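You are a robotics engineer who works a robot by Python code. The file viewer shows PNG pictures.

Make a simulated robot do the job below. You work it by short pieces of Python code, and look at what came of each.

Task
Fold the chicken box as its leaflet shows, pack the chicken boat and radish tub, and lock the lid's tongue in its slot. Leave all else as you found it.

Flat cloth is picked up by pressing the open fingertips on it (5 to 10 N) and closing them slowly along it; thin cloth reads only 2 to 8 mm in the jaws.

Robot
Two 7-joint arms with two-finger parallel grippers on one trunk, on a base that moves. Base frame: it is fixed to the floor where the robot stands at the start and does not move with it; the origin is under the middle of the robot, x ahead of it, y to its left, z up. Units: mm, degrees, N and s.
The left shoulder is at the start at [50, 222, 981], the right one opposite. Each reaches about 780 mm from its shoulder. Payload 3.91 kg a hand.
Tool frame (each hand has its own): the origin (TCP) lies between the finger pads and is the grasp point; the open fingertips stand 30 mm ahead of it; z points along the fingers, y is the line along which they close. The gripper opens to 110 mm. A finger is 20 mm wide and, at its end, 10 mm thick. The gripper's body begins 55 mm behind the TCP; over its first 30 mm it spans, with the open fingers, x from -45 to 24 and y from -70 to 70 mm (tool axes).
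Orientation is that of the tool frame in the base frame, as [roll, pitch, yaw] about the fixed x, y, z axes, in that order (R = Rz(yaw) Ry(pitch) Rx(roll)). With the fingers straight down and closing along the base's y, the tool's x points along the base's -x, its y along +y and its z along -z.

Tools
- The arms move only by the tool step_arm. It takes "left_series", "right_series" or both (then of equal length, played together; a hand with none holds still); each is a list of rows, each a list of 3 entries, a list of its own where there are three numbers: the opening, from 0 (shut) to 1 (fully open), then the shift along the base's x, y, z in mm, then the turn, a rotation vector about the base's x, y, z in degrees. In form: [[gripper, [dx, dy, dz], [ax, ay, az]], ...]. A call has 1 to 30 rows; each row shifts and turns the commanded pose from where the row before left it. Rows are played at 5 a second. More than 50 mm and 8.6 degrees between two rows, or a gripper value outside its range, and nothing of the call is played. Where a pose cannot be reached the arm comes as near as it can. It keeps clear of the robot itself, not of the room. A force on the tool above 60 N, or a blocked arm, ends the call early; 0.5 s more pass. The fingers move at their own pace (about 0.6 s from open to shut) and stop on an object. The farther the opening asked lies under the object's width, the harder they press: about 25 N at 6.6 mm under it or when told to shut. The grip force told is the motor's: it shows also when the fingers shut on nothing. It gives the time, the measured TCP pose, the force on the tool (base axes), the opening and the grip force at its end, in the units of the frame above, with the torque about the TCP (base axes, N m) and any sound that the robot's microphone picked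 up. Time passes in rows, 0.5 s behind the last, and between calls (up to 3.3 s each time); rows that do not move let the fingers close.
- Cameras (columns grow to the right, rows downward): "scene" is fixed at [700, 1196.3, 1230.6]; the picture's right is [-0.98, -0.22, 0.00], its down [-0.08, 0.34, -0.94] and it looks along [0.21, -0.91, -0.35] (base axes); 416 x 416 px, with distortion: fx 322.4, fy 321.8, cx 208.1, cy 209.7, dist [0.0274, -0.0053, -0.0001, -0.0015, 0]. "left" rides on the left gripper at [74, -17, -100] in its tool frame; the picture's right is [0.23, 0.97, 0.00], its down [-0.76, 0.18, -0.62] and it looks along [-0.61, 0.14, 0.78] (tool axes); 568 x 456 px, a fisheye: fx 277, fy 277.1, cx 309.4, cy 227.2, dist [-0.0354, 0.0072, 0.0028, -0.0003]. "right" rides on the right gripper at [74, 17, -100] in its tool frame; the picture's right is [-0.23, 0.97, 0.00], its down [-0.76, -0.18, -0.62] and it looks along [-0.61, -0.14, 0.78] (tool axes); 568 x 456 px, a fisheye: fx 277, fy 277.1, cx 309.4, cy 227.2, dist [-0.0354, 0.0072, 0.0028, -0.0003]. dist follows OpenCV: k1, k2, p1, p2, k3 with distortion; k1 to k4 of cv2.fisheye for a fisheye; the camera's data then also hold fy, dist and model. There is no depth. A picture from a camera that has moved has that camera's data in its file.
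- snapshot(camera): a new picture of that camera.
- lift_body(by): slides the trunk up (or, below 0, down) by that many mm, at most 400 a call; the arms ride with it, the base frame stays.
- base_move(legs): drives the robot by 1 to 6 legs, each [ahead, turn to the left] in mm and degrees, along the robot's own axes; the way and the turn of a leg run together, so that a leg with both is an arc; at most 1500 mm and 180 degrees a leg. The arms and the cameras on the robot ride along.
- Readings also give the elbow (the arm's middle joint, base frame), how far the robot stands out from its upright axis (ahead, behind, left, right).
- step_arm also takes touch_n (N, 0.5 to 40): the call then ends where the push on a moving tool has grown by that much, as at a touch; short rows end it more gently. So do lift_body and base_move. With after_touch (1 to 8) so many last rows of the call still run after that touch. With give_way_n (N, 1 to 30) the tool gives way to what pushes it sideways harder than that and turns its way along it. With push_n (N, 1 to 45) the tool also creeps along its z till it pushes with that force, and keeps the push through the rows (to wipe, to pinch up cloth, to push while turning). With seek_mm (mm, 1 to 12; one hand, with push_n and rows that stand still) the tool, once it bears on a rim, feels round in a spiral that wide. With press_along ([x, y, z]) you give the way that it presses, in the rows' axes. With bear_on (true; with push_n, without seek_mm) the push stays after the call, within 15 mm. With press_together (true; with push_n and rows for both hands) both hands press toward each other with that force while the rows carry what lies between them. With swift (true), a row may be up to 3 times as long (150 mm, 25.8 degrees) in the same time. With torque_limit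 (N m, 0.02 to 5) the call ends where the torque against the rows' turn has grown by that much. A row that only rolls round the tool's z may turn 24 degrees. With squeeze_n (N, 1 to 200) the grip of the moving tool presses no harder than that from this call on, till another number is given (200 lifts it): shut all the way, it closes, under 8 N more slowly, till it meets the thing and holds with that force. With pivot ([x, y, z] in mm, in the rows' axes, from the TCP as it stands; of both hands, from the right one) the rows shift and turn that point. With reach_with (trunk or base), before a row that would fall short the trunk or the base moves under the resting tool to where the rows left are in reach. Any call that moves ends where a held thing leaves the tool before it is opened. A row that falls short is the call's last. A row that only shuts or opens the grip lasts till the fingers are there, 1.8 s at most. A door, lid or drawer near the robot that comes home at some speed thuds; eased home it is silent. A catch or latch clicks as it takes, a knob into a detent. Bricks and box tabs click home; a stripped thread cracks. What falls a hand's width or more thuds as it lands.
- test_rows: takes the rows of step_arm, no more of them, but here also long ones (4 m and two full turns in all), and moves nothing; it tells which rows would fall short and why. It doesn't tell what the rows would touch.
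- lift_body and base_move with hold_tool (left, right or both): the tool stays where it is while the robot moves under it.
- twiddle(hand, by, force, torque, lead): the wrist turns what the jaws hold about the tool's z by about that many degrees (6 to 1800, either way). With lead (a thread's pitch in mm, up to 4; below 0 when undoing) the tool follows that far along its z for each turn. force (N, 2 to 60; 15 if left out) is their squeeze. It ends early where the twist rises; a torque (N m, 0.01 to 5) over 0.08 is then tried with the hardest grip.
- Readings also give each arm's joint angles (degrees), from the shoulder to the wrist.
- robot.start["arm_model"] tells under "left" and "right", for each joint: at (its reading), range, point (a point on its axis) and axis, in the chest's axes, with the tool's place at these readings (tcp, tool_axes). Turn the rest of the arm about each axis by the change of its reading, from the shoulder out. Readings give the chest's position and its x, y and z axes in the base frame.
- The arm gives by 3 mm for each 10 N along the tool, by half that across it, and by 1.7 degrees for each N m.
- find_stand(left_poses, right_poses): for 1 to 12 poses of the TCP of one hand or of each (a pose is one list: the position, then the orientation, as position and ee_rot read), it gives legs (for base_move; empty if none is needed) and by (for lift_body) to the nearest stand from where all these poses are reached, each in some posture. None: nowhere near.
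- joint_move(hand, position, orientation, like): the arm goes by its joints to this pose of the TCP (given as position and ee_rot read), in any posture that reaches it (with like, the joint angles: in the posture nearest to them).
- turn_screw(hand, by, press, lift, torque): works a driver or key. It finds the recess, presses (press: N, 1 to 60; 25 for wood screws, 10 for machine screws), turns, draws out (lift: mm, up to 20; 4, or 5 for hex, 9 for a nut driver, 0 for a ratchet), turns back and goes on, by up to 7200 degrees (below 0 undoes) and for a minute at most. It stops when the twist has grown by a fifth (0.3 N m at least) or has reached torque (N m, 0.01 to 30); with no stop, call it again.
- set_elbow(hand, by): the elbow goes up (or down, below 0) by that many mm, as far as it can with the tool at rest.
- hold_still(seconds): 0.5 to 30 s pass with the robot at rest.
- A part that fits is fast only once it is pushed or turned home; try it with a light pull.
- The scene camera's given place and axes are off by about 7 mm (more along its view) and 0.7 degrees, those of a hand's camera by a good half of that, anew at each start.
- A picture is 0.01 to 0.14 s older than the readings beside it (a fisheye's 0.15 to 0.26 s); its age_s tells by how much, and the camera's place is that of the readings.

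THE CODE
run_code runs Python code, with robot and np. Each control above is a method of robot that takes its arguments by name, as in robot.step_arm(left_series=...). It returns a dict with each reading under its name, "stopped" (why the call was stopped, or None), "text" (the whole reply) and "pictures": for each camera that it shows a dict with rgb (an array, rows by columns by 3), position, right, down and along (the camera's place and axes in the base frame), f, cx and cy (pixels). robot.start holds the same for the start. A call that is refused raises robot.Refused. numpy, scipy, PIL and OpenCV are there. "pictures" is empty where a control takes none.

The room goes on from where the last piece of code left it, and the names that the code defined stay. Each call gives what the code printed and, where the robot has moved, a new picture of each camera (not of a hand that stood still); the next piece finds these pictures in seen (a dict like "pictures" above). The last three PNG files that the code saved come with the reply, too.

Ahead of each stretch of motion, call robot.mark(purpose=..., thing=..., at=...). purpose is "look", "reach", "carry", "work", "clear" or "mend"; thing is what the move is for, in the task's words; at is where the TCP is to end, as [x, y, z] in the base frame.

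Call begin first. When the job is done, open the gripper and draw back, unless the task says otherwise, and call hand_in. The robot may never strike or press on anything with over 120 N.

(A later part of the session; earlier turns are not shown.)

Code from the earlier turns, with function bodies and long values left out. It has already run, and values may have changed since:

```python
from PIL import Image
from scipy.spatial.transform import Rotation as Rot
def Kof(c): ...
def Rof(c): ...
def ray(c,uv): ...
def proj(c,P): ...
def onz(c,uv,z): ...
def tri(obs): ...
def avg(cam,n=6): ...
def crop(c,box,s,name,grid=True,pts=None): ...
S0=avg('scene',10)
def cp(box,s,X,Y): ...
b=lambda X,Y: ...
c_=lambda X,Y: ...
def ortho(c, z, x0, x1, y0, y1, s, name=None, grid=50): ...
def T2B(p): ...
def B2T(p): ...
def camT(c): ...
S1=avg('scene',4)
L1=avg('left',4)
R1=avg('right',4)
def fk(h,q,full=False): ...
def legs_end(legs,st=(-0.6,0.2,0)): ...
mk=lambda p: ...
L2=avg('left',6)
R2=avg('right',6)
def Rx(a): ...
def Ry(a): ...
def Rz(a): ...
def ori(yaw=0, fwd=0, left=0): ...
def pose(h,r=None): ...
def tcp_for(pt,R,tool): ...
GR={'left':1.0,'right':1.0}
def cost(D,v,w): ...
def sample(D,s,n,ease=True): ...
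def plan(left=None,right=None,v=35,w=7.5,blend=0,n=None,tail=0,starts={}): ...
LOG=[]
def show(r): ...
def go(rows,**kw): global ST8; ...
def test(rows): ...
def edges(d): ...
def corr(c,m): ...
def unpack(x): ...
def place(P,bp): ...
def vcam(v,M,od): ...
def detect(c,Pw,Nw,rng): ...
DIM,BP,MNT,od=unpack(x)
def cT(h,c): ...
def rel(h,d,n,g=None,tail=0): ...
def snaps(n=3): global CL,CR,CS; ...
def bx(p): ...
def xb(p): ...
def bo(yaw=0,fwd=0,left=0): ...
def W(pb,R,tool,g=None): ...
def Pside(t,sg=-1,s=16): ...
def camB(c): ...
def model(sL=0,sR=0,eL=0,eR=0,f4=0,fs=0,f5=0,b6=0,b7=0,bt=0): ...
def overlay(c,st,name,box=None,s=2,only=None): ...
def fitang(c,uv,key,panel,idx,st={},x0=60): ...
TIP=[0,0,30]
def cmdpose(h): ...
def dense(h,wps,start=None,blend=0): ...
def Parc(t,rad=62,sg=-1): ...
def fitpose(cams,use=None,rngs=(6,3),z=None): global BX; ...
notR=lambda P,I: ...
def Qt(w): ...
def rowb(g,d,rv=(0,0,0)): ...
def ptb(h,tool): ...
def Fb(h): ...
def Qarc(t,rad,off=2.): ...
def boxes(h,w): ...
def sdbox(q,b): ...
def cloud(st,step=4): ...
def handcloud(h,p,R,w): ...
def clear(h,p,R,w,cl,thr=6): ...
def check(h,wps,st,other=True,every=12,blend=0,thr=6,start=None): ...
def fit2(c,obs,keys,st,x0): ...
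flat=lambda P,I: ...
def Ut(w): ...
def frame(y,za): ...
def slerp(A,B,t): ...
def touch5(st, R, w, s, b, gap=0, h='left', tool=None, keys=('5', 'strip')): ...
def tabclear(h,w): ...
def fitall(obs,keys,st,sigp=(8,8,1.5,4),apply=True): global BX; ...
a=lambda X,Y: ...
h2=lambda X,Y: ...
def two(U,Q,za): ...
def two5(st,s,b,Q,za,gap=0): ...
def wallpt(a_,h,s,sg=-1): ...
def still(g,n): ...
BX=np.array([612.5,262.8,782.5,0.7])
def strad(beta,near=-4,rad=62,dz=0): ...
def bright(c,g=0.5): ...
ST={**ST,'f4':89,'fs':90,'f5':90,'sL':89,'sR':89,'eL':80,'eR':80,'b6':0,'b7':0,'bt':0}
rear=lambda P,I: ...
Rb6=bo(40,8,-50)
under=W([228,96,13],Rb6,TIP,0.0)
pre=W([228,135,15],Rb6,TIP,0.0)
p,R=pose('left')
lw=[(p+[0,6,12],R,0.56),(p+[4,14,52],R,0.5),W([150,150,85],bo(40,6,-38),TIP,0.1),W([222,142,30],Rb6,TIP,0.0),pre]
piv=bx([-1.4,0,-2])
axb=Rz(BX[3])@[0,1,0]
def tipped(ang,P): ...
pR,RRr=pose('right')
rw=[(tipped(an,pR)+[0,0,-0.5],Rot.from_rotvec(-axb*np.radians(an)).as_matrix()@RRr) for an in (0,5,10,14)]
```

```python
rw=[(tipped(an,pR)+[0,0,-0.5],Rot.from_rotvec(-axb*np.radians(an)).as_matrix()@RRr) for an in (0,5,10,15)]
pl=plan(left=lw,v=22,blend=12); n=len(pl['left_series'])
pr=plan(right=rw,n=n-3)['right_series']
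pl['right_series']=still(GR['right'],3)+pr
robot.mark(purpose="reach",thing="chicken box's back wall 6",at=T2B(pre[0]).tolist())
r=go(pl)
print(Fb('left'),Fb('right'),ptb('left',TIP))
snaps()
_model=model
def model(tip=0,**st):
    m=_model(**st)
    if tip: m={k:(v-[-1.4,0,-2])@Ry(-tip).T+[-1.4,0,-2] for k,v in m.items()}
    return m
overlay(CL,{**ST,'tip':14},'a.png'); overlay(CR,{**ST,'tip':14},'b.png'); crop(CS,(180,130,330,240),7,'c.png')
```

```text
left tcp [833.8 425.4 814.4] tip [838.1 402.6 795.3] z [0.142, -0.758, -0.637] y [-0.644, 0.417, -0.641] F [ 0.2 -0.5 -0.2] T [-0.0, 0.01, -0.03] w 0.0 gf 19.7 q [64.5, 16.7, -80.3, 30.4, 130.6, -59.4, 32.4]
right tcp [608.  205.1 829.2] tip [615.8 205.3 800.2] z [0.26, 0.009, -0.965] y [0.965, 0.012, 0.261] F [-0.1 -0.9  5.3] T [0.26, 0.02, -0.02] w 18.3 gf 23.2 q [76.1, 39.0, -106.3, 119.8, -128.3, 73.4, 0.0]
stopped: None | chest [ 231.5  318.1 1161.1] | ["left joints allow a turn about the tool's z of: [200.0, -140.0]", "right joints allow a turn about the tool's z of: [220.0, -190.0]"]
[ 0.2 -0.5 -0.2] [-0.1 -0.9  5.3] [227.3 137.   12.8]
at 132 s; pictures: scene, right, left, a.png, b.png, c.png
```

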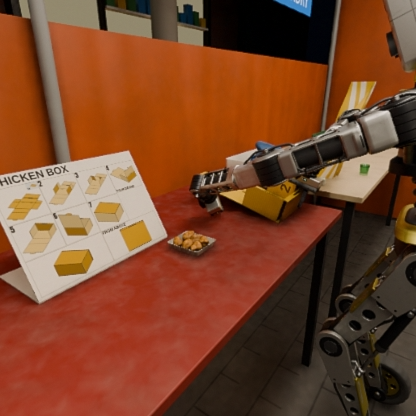

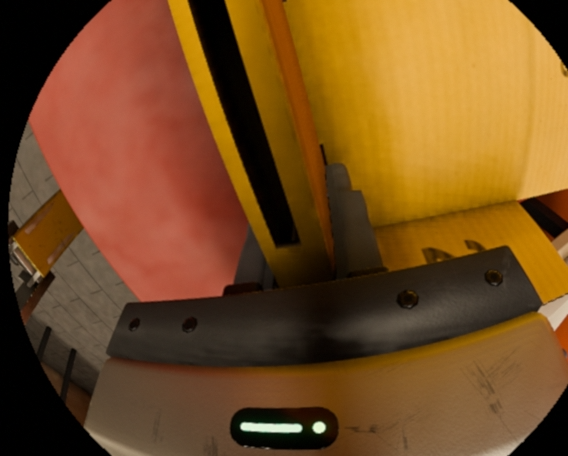

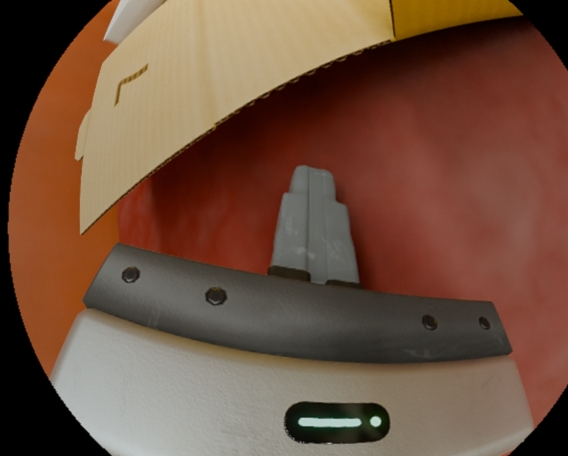

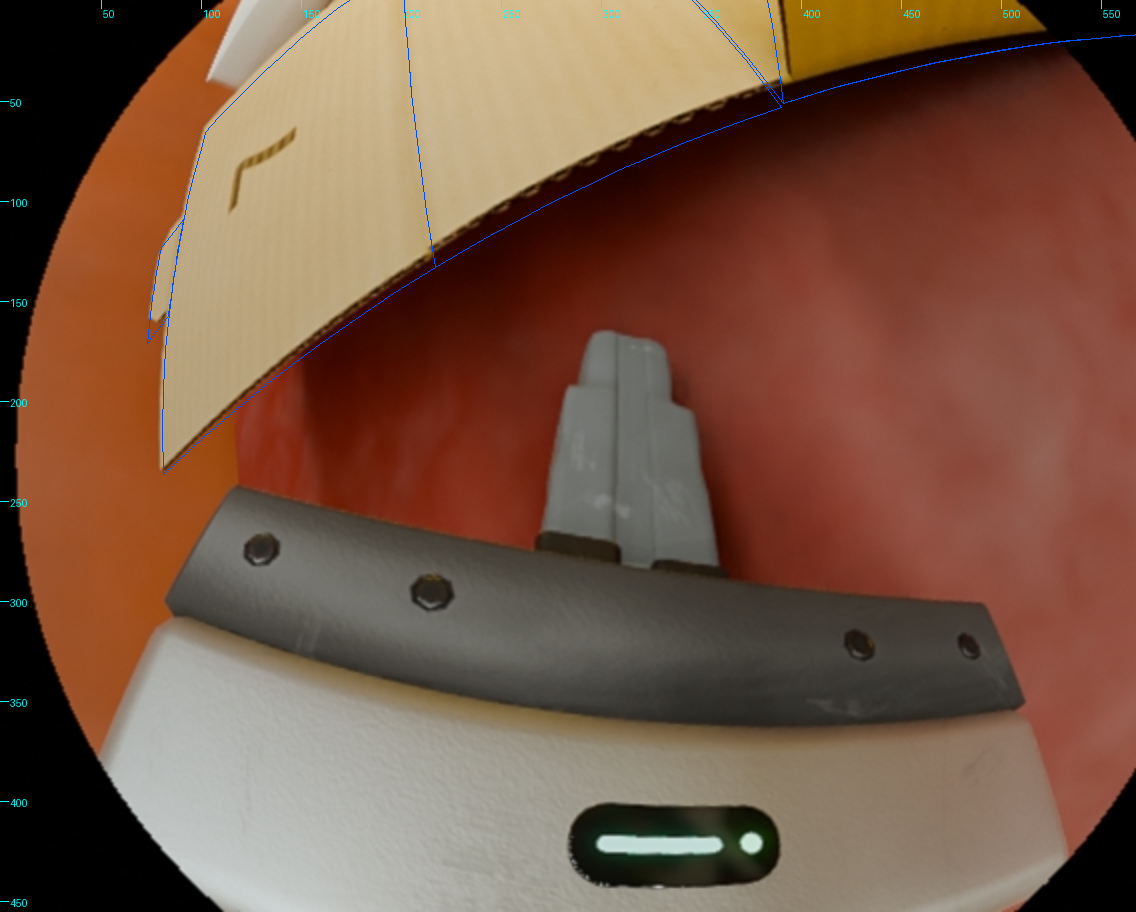

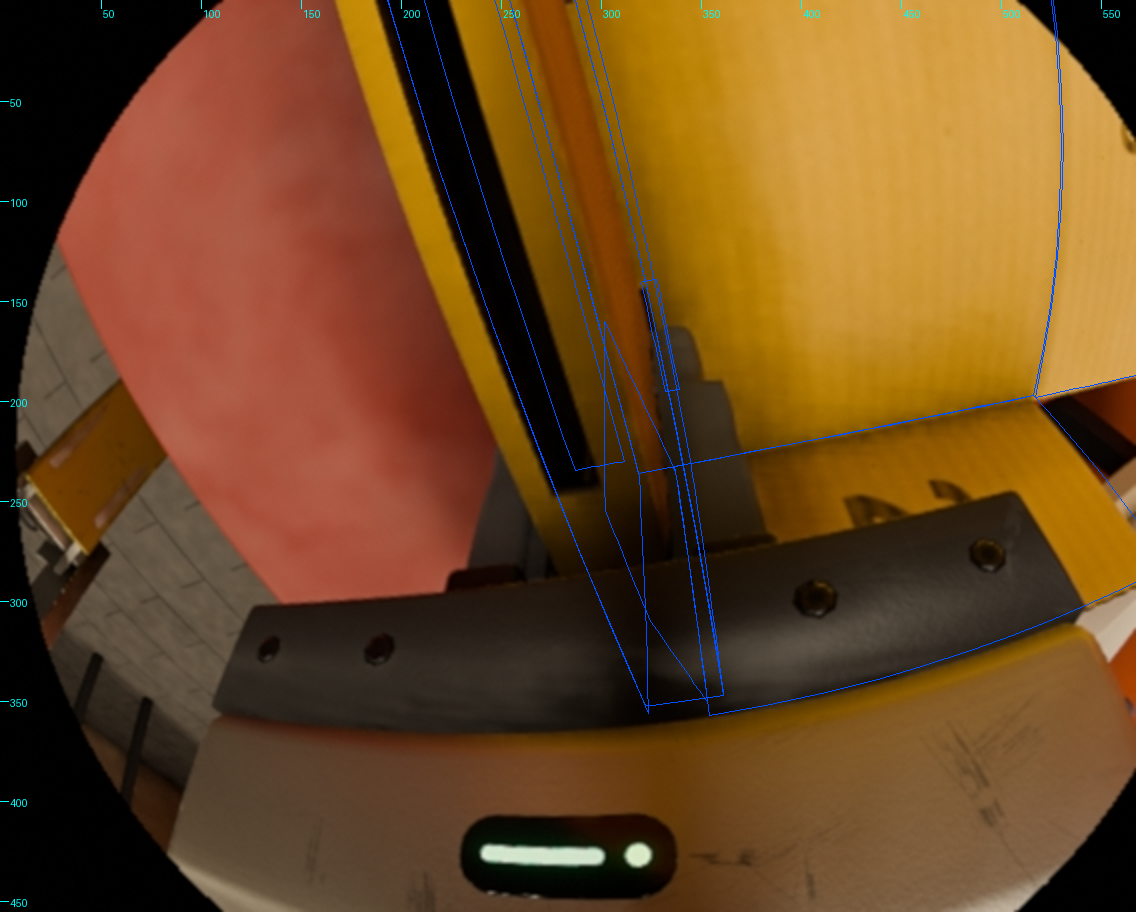

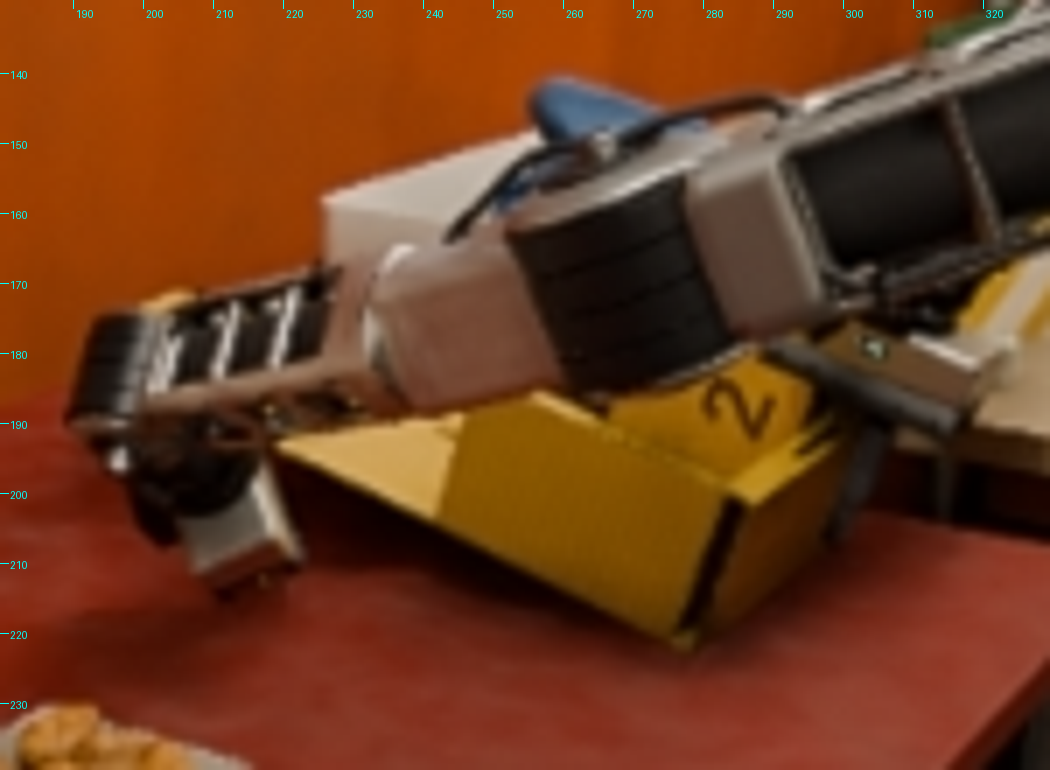

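```python
def touchP(st,R,w,panel,s,b,gap=0,h='left',tool=TIP,keys=('6','7')):
    m=model(**st)[panel]; o=(m[0]+m[1])/2; d=(m[3]-m[0]); d/=np.linalg.norm(d); n=np.array([d[2],0,-d[0]])
    cl=cloud(st,3); P=np.concatenate([cl[k] for k in keys]); B=boxes(h,w)
    for off in np.arange(60,-10,-.5):
        p=tcp_for(bx(o+d*s+n*off+[0,b,0]),R,tool); q=(P-p)@R
        if min(sdbox(q,B[k]).min() for k in ('tip-','fing-','tip+','fing+'))<=1.3+gap: break
    return (p,R,w/110)
Ru=bo(45,28,-62)
und=touchP({**ST,'tip':14},Ru,0,'7',48,90,gap=4)
print(xb(und[0]+Ru[:,2]*30),tabclear('left',und))
ap=[W([268,128,30],slerp(Rb6,Ru,.8),TIP,0),und]
check('left',ap,{**ST,'tip':14},blend=10,thr=6)
seq=[(10,8,3,25,-64),(5,18,8,20,-66),(0,28,10,14,-68),(0,40,9,6,-70),(0,55,8,-2,-70),(0,70,7,-6,-70),(0,82,7,-6,-70),(0,91,7,-6,-70)]
fold6=[touchP({**ST,'tip':t,'b6':f,'b7':g},bo(45,fw,lf),0,'7',48,90) for t,f,g,fw,lf in seq]
for w,(t,f,g,fw,lf) in zip(fold6,seq): print(f,xb(w[0]+w[1][:,2]*30),clear('left',w[0],w[1],0,cloud({**ST,'tip':t,'b6':f,'b7':g}),8))
test(plan(left=ap+fold6,v=18))
```

```text
[298.1  90.   34.5] 7.4
0 / 127 [227.3 137.   12.8] {'tableplane': 4.6}
126 / 127 [298.1  90.   34.5] {'7:fing-': 5.2}
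8 [299.1  90.   43.1] {'7:fing+': 7.6, '7:tip-': 7.1, '7:fing-': 1.1}
18 [298.1  90.   49.1] {'7:fing+': 5.7, '7:tip-': 5.7, '7:fing-': 1.2}
28 [292.7  90.   52.1] {'7:tip+': 5.3, '7:fing+': 4.1, '7:tip-': 3.9, '7:fing-': 1.3}
40 [274.   90.   82.3] {'7:tip+': 1.6, '7:fing+': 2.6, '7:tip-': 1.8, '7:fing-': 1.0}
55 [247.7  90.  109.2] {'7:tip+': 1.3, '7:fing+': 4.6, '7:tip-': 4.0, '7:fing-': 4.5}
70 [216.2  90.  128. ] {'7:tip+': 1.3, '7:fing+': 6.7, '7:tip-': 6.6, '7:fing-': 7.6}
82 [188.4  90.  136.9] {'7:tip+': 1.1, '7:fing+': 7.6, '7:tip-': 7.9}
91 [166.1  90.  139.5] {'7:tip+': 0.9}
{'left_series': 17} left hand would fall short: row 7, 8 (row 7: the arm is stretched; short by 12.0 mm and 7.0 degrees; another posture of the arm reaches the last pose; with reach_with the robot looks for a place from which the rows are in reach)
at 132 s; pictures: scene
```

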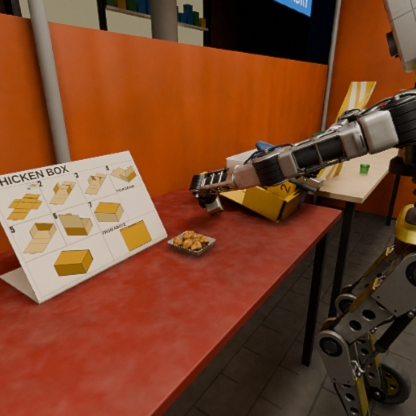

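```python
Ru=bo(55,29,-60)
und=touchP({**ST,'tip':14},Ru,0,'7',44,90,gap=4)
ap=[W([266,130,32],slerp(Rb6,Ru,.85),TIP,0),und]
seq=[(10,8,3,28,-62),(5,19,8,27,-64),(0,31,10,25,-66),(0,42,9,19,-68),(0,55,8,12,-70),(0,70,7,4,-70),(0,82,7,0,-70),(0,91,7,-2,-70)]
fold6=[touchP({**ST,'tip':t,'b6':f,'b7':g},bo(55,fw,lf),0,'7',44,90) for t,f,g,fw,lf in seq]
print([tabclear('left',w) for w in ap+fold6[:3]])
tx=robot.test_rows(**plan(left=ap+fold6,v=14))['text']; print(tx)
if 'every row' in tx:
    robot.mark(purpose="reach",thing="chicken box's back wall 6",at=T2B(und[0]).tolist())
    r=go(plan(left=ap,v=18,blend=10))
    print(Fb('left'),ptb('left',TIP))
    rw=[(tipped(an,pR)+[0,0,dz],Rot.from_rotvec(-axb*np.radians(an)).as_matrix()@RRr) for an,dz in ((10,-1.5),(5,-2.5),(0,-3.5))]
    robot.mark(purpose="work",thing="chicken box's back wall 6",at=T2B(fold6[2][0]).tolist())
    r=go(plan(left=fold6[:3],right=rw,n=7,tail=2))
    print(Fb('left'),Fb('right'),ptb('left',TIP),ptb('right',TIP))
    snaps(); st={**ST,'b6':31,'b7':10}
    overlay(CL,st,'a.png'); overlay(CR,st,'b.png'); crop(CS,(180,130,330,240),7,'c.png')
```

```text
[13.4, 12.4, 18.0, 23.7, 27.5]
every row is in reach
left tcp [892.9 377.6 830.6] tip [907.7 355.2 817.3] z [0.494, -0.748, -0.443] y [-0.716, -0.062, -0.695] F [-0.6 -0.  -0.5] T [0.0, 0.0, -0.03] w 0.0 gf 19.7 q [60.4, 10.5, -72.4, 28.7, 138.1, -36.9, 40.6]
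right tcp [608.  205.1 829.2] tip [615.8 205.3 800.2] z [0.26, 0.009, -0.965] y [0.965, 0.012, 0.261] F [-0.4 -1.6  5.1] T [0.33, 0.04, 0.05] w 18.3 gf 23.2 q [75.9, 38.9, -106.4, 119.7, -128.4, 73.3, 0.1]
stopped: None | chest [ 231.7  316.5 1161.7] | ["left joints allow a turn about the tool's z of: [220.0, -140.0]"]
[-0.6 -0.  -0.5] [296.3  88.8  34.8]
left tcp [884.3 383.2 849.3] tip [897.4 358.5 838.4] z [0.437, -0.823, -0.363] y [-0.738, -0.097, -0.668] F [ 0.8  1.3 -1.4] T [-0.0, 0.03, -0.01] w 0.0 gf 19.5 q [59.9, 11.5, -67.8, 27.6, 141.2, -45.1, 38.2]
right tcp [622.1 204.3 829.4] tip [622.6 204.5 799.4] z [0.019, 0.007, -1.0] y [1.0, 0.014, 0.019] F [-1.  -1.   7.2] T [0.08, -0.22, -0.21] w 17.9 gf 23.1 q [77.1, 36.3, -102.7, 107.8, -107.6, 73.6, -14.6]
stopped: None | chest [ 231.7  316.9 1161.7] | ['left_mean force: [0.43, 1.01, -1.98]', 'right_mean force: [-0.4, 0.32, 7.49]', "left joints allow a turn about the tool's z of: [210.0, -140.0]", "right joints allow a turn about the tool's z of: [220.0, -160.0]"]
[ 0.   1.1 -2. ] [-0.5  0.1  7.5] [286.   92.2  55.9] [  9.4 -58.4  16.9]
at 136 s; pictures: scene, right, left, a.png, b.png, c.png
```

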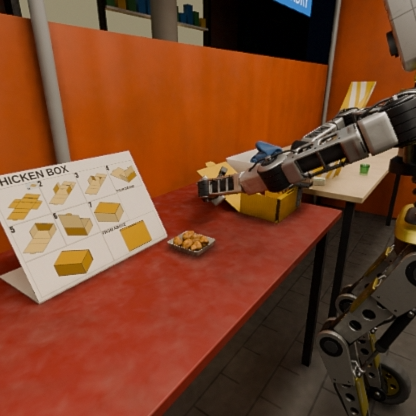

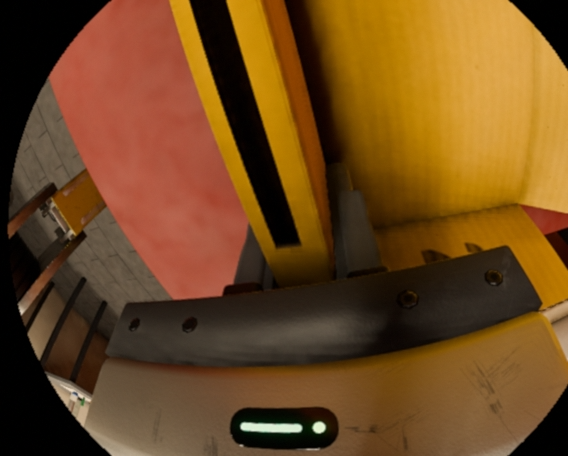

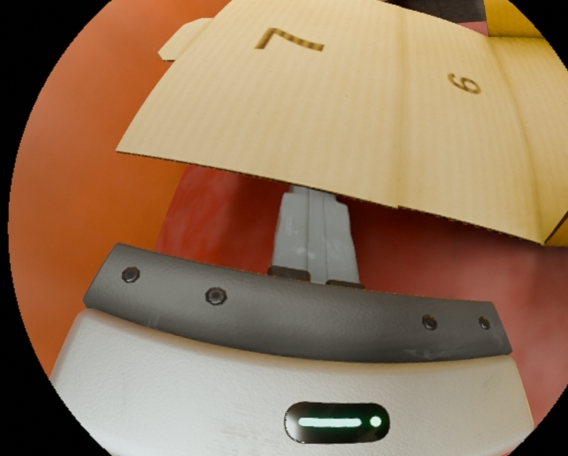

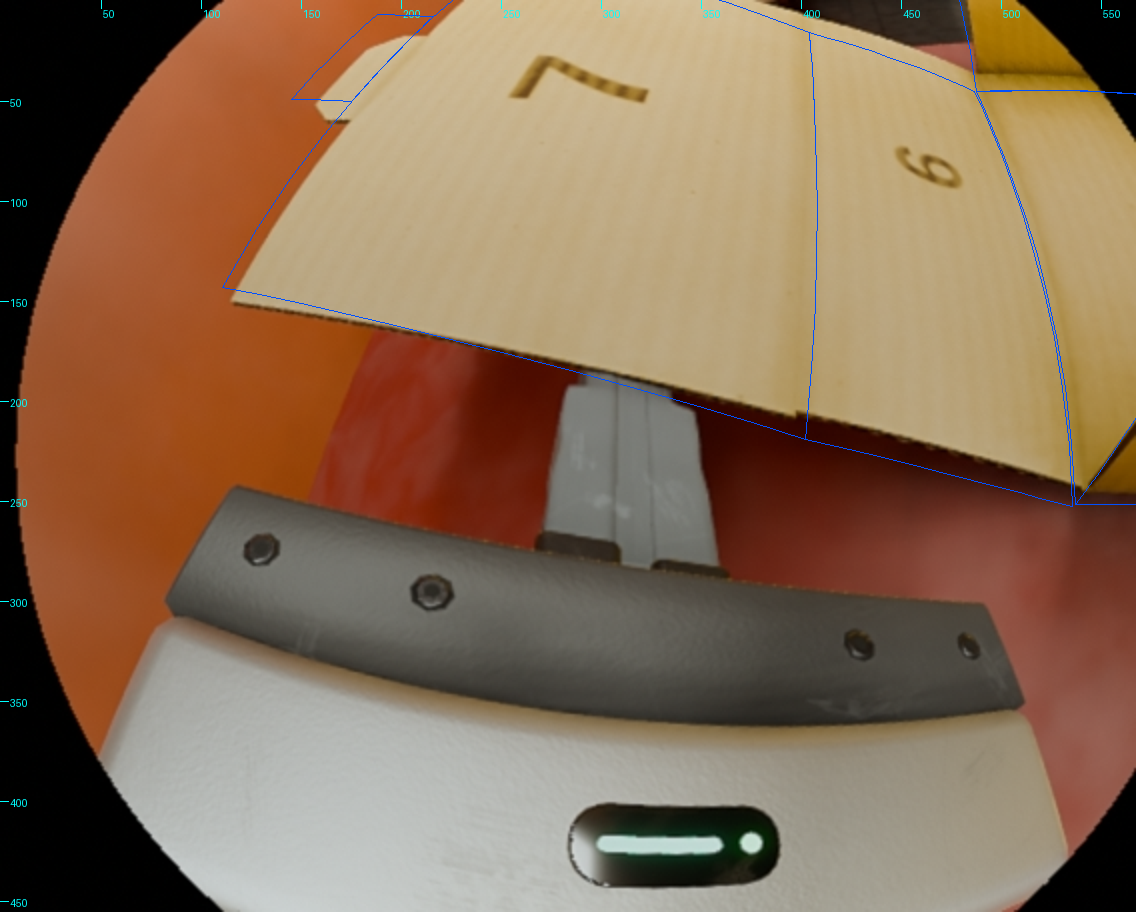

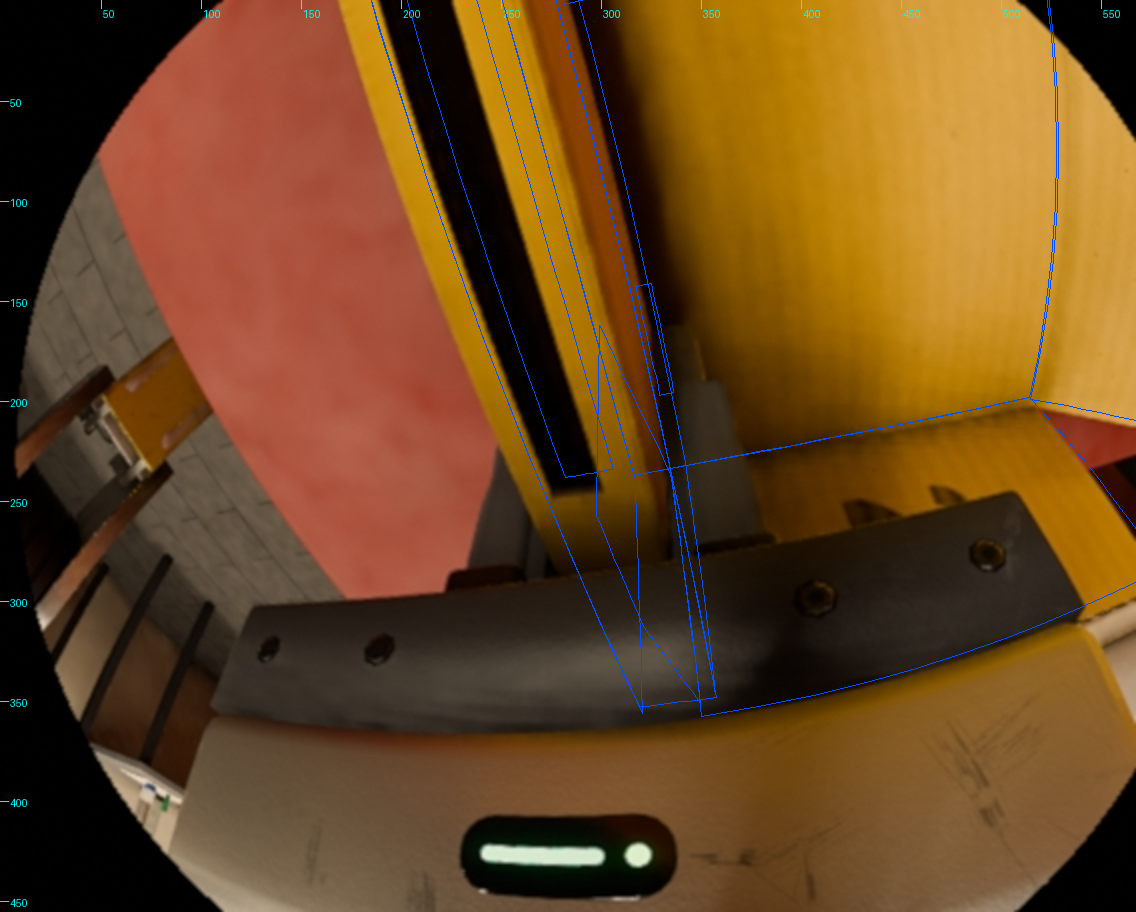

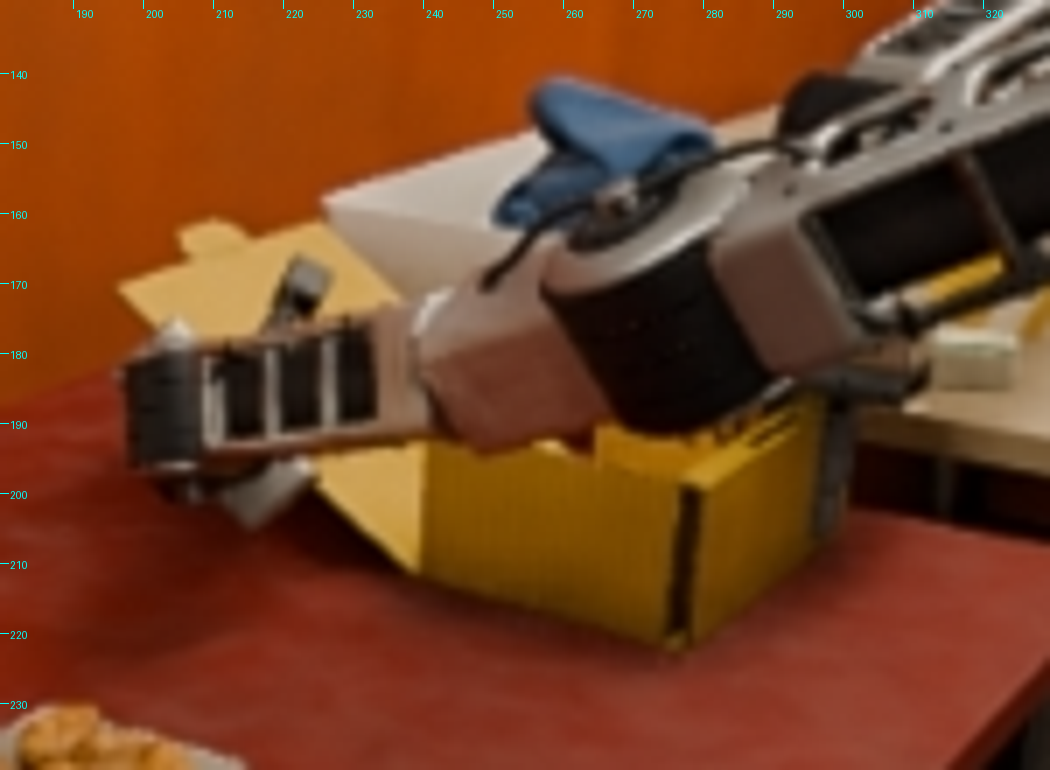

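```python
seq=[(0,44,5,19,-68),(0,57,5,12,-70),(0,70,5,4,-70),(0,82,5,0,-70),(0,91,6,-2,-70)]
fold6=[touchP({**ST,'tip':t,'b6':f,'b7':g},bo(55,fw,lf),0,'7',44,88) for t,f,g,fw,lf in seq]
robot.mark(purpose="work",thing="chicken box's back wall 6",at=T2B(fold6[-1][0]).tolist())
r=go(plan(left=fold6,v=14,w=6,tail=2))
print(Fb('left'),Fb('right'),ptb('left',TIP),ptb('right',TIP))
snaps(); st={**ST,'b6':91,'b7':6}; CL6,CR6,CS6=CL,CR,CS
overlay(CL,st,'a.png'); overlay(CR,st,'b.png'); crop(CS,(180,100,330,240),7,'c.png')
```

```text
left tcp [779.2 378.6 928.7] tip [778.5 350.5 918.3] z [-0.024, -0.937, -0.348] y [-0.822, 0.217, -0.526] F [ 1.2  0.1 -1.2] T [0.03, -0.01, 0.06] w 0.0 gf 19.9 q [62.3, 27.4, -70.0, 57.0, 137.3, -64.2, 56.7]
right tcp [621.8 204.3 829.3] tip [622.2 204.5 799.3] z [0.014, 0.007, -1.0] y [1.0, 0.028, 0.014] F [ 0.5 -0.1  7.5] T [0.07, -0.15, 0.17] w 17.9 gf 22.8 q [77.2, 36.2, -102.7, 107.6, -107.3, 73.7, -15.5]
stopped: None | chest [ 231.7  316.7 1161.7] | ['left_mean force: [1.15, -0.29, -0.61]', 'right_mean force: [-0.24, -0.2, 7.92]', "left joints allow a turn about the tool's z of: [230.0, -120.0]"]
[ 1.2  0.2 -0.6] [-0.1 -0.3  7.9] [167.1  85.7 135.8] [  9.  -58.4  16.8]
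at 139 s; pictures: scene, left, a.png, b.png, c.png
```

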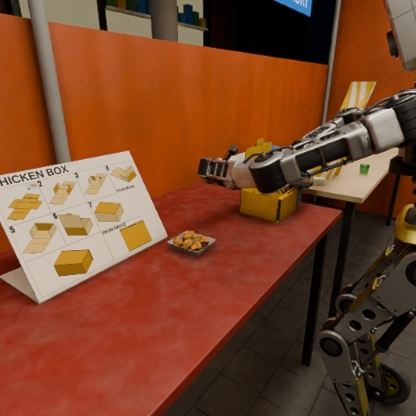

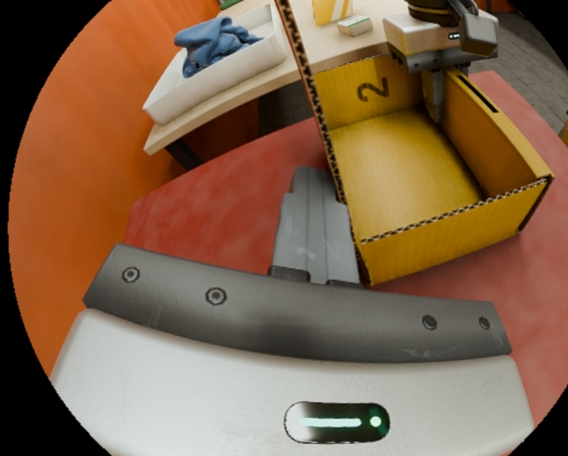

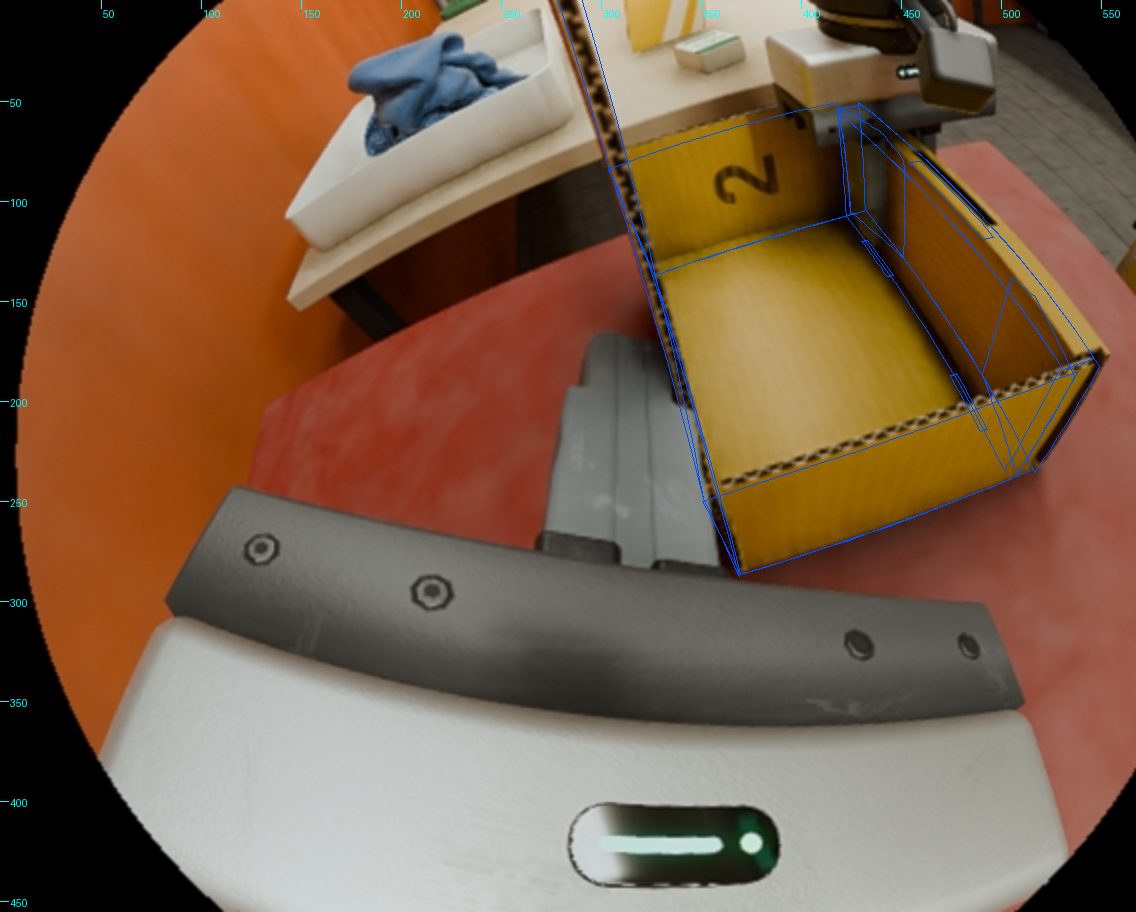

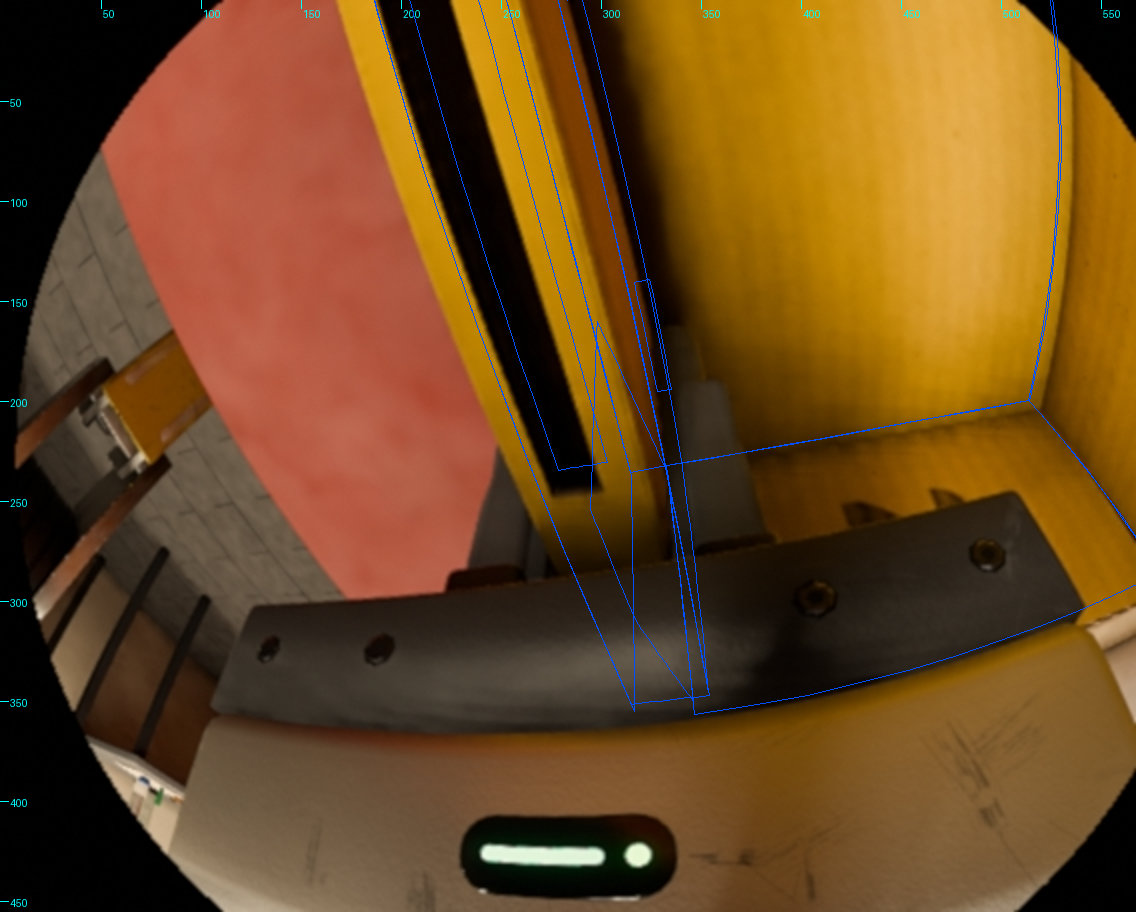

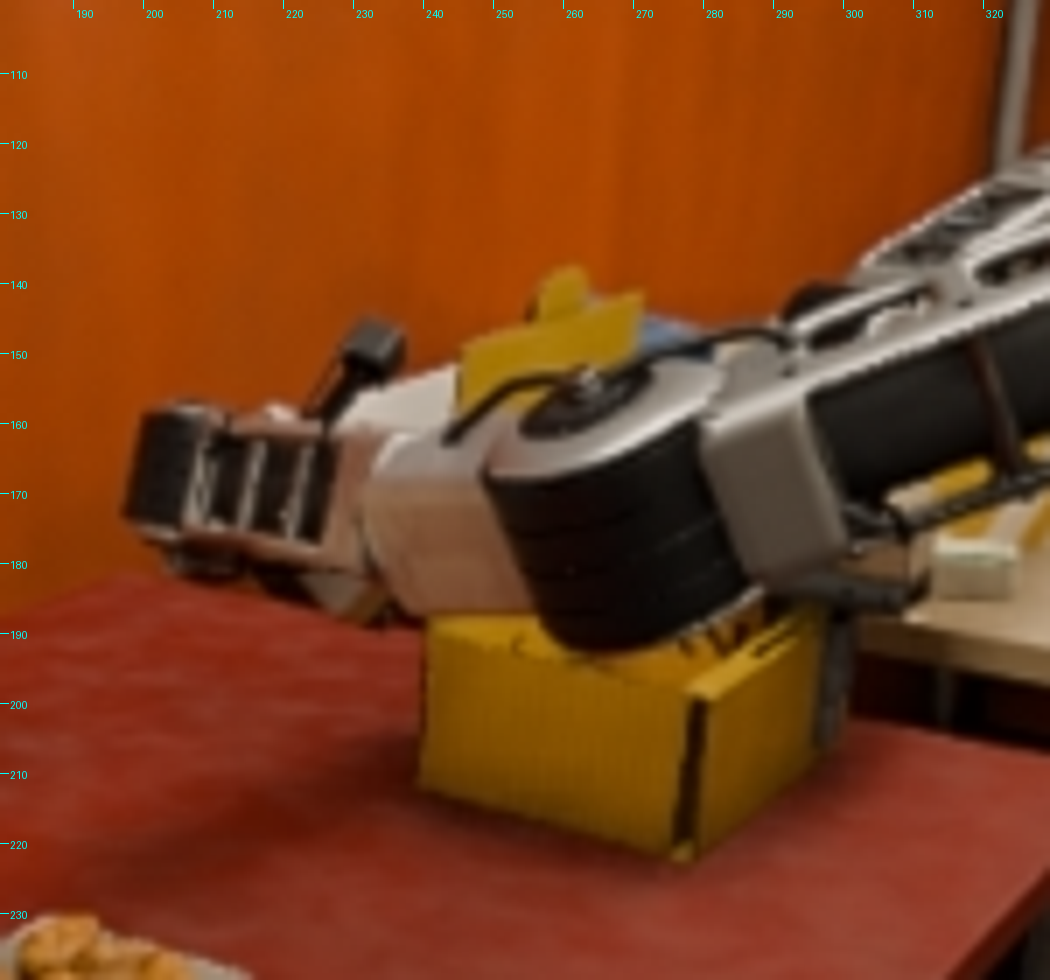

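```python
ims=[crop(L2,(335,58,435,158),6,'t.png'),crop(S0,(160,215,226,281),9.09,'t.png'),crop(R2,(518,110,568,180),8.57,'t.png'),crop(L1,(285,250,355,300),8,'t.png')]
im=Image.new('RGB',(1200,1200)); im.paste(ims[0],(0,0)); im.paste(ims[1],(600,0)); im.paste(ims[2],(0,600)); im.paste(ims[3],(600,600)); im.save('a.png')
ims=[crop(R2,(143,130,203,190),10,'t.png'),crop(R1,(212,182,272,242),10,'t.png'),crop(S0,(304,166,334,196),20,'t.png'),crop(CL6,(325,0,385,60),10,'t.png')]
im=Image.new('RGB',(1200,1200)); im.paste(ims[0],(0,0)); im.paste(ims[1],(600,0)); im.paste(ims[2],(0,600)); im.paste(ims[3],(600,600)); im.save('b.png')
import os; os.remove('t.png')
```

```text
at 139 s; pictures: a.png, b.png
```

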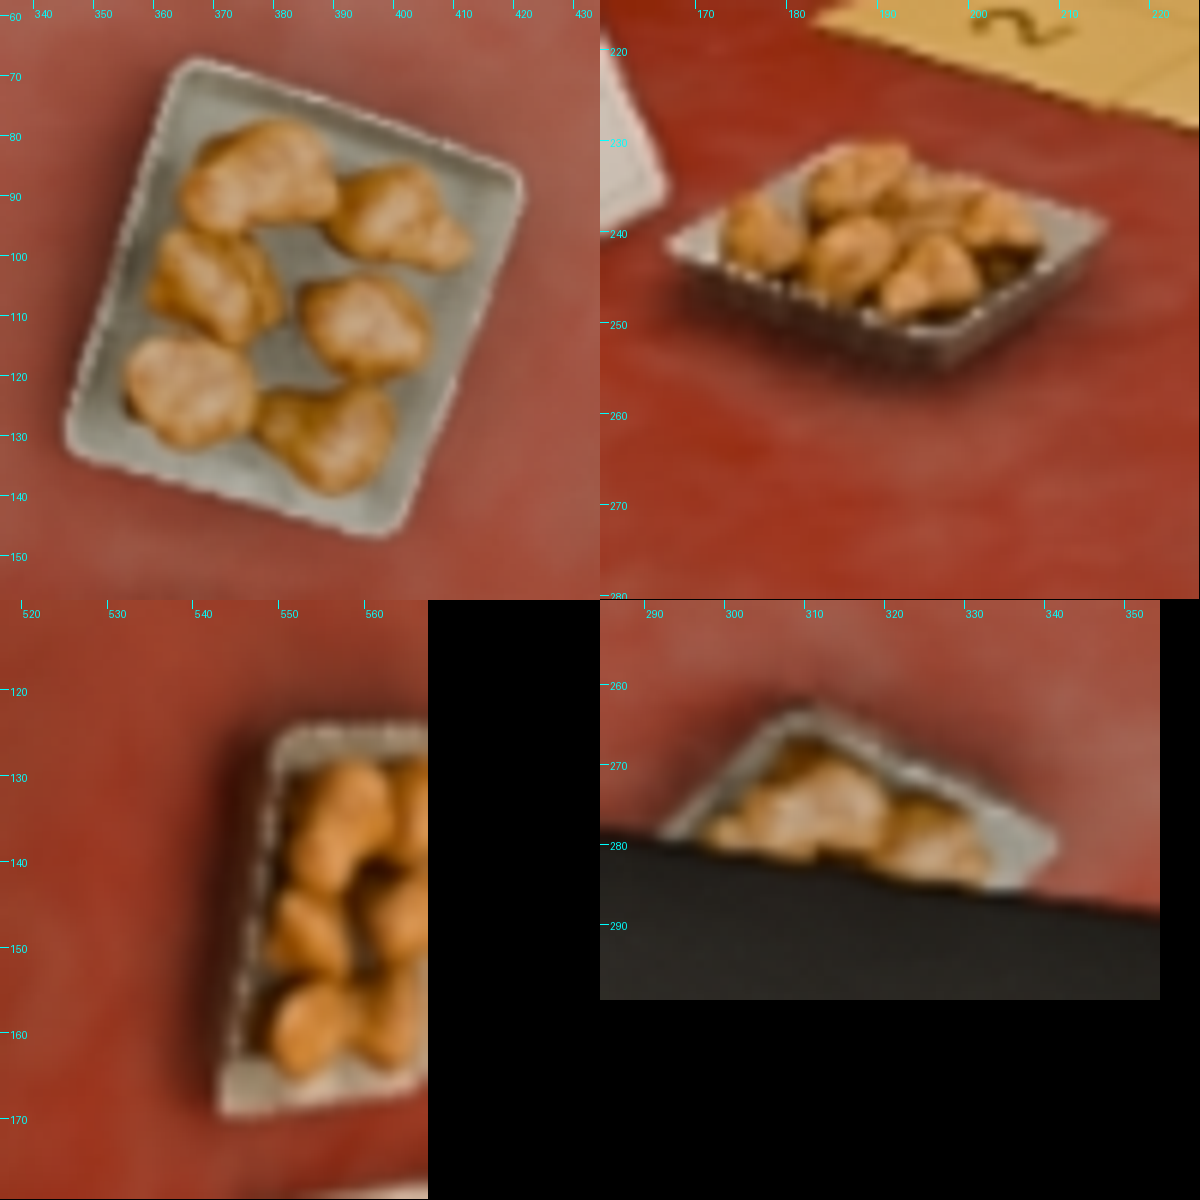

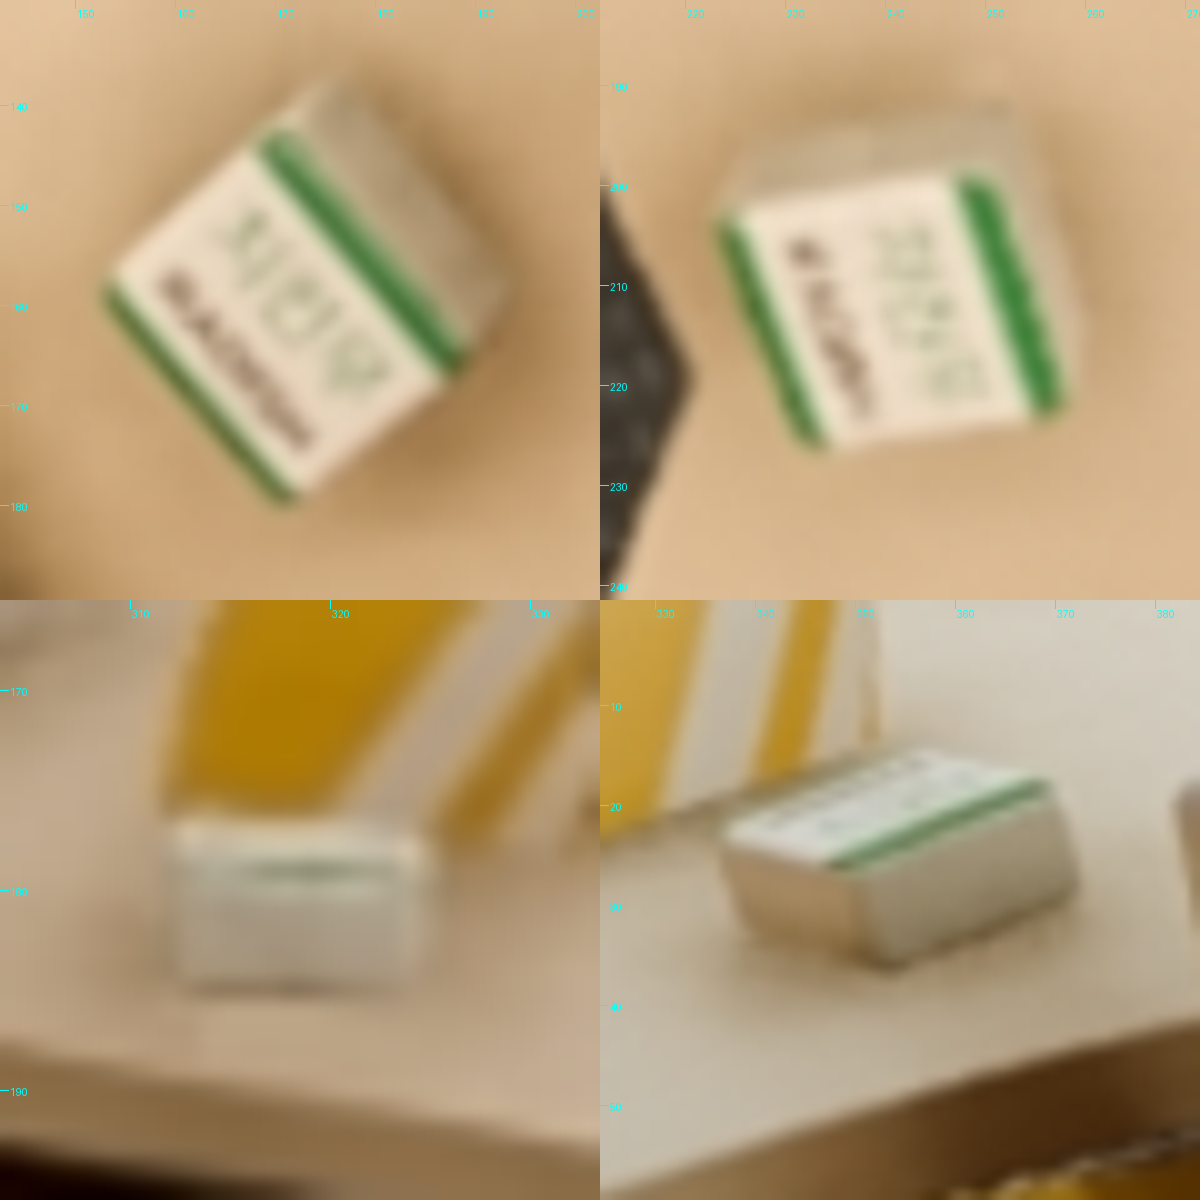

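```python
l2=cT('left',L2); r2=cT('right',R2); l1=vcam(('left',L1,1),MNT,od); r1=vcam(('right',R1,1),MNT,od)
A=lambda X,Y: cp((335,58),6,X,Y); B_=lambda X,Y: cp((518,110),8.57,X,Y-600); C=lambda X,Y: cp((285,250),8,X-600,Y-600)
print(tri([(l2,A(182,61)),(r2,B_(278,728)),(l1,C(800,702))]))
print(tri([(l2,A(68,447)),(r2,B_(220,1115))]))
print(tri([(l2,A(523,177)),(l1,C(1060,843))]))
for z in (808,812): print(onz(l2,[A(178,52),A(530,172),A(398,545),A(58,452)],z))
A=lambda X,Y: cp((143,130),10,X,Y); B_=lambda X,Y: cp((212,182),10,X-600,Y); C=lambda X,Y: cp((325,0),10,X-600,Y-600)
T=[tri([(r2,A(283,126)),(r1,B_(988,170)),(CL6,C(1052,783))]),tri([(r2,A(473,362)),(r1,B_(1068,413)),(CL6,C(845,872))]),tri([(r2,A(283,510)),(r1,B_(808,453)),(CL6,C(718,833))]),tri([(r2,A(98,293)),(r1,B_(714,215)),(CL6,C(918,746))])]
for t in T: print(t)
Tc=np.mean([t[0] for t in T],0); print(Tc,[np.linalg.norm(T[i][0]-T[i-1][0]).round(1) for i in range(4)],np.degrees(np.arctan2(*(T[1][0]+T[2][0]-T[0][0]-T[3][0])[[1,0]])))
print('foot',tri([(r2,A(510,290)),(CL6,C(885,970))]),tri([(r2,A(340,78)),(r1,B_(1020,103)),(CL6,C(1080,888))]))
```

```text
(array([689.8, 640. , 797.9]), [1.4, 1.2, 0.5])
(array([803. , 642.3, 801.3]), [0.0, 0.0])
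(array([687.7, 734.4, 804.1]), [0.4, 0.4])
[[688.7 635.6 808. ]
 [685.3 734.4 808. ]
 [800.2 739.7 808. ]
 [803.2 638.8 808. ]]
[[688.6 634.8 812. ]
 [685.2 732.7 812. ]
 [799.  737.9 812. ]
 [801.9 638.  812. ]]
(array([ 605.3, -121. ,  833.4]), [1.0, 1.1, 0.6])
(array([ 657.7, -103.4,  832.4]), [1.5, 0.6, 1.0])
(array([ 673.9, -153.6,  833.6]), [1.8, 0.5, 2.3])
(array([ 621.2, -171.5,  834.5]), [1.9, 0.7, 1.4])
[ 639.5 -137.4  833.5] [np.float64(53.0), np.float64(55.3), np.float64(52.8), np.float64(55.6)] 18.682844259653603
foot (array([ 655.6, -104.8,  807.3]), [1.0, 1.0]) (array([ 605.9, -120.1,  808.2]), [1.3, 1.1, 0.3])
at 139 s; pictures: none, as the robot has not moved
```

```python
cands=[(i,r_['clock']) for i,r_ in enumerate(LOG) if 'left' in r_['pictures']]; print(cands)
i=[i for i,t in cands if 83<t<85][0]; j=[i for i,t in cands if 97<t<99][0]
ca=cT('left',LOG[j]['pictures']['left'])
crop(ca,(20,10,260,200),5,'a.png'); crop(S1,(290,60,400,200),6,'b.png'); crop(LOG[0]['pictures']['scene'],(290,60,400,200),6,'c.png')
```

```text
[]
Traceback (most recent call last):
  File "code75", line 3, in <module>
    i=[i for i,t in cands if 83<t<85][0]; j=[i for i,t in cands if 97<t<99][0]
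      ~~~~~~~~~~~~~~~~~~~~~~~~~~~~~~~^^^
IndexError: list index out of range
at 139 s; pictures: none, as the robot has not moved
```

```python
import inspect
snaps(3)
stn={**ST,'b6':91,'b7':6}
overlay(CS,stn,'s.png',(60,60,400,400),3)
overlay(CL,stn,'l.png'); overlay(CR,stn,'r.png')
```

```text
at 139 s; pictures: s.png, l.png, r.png
```

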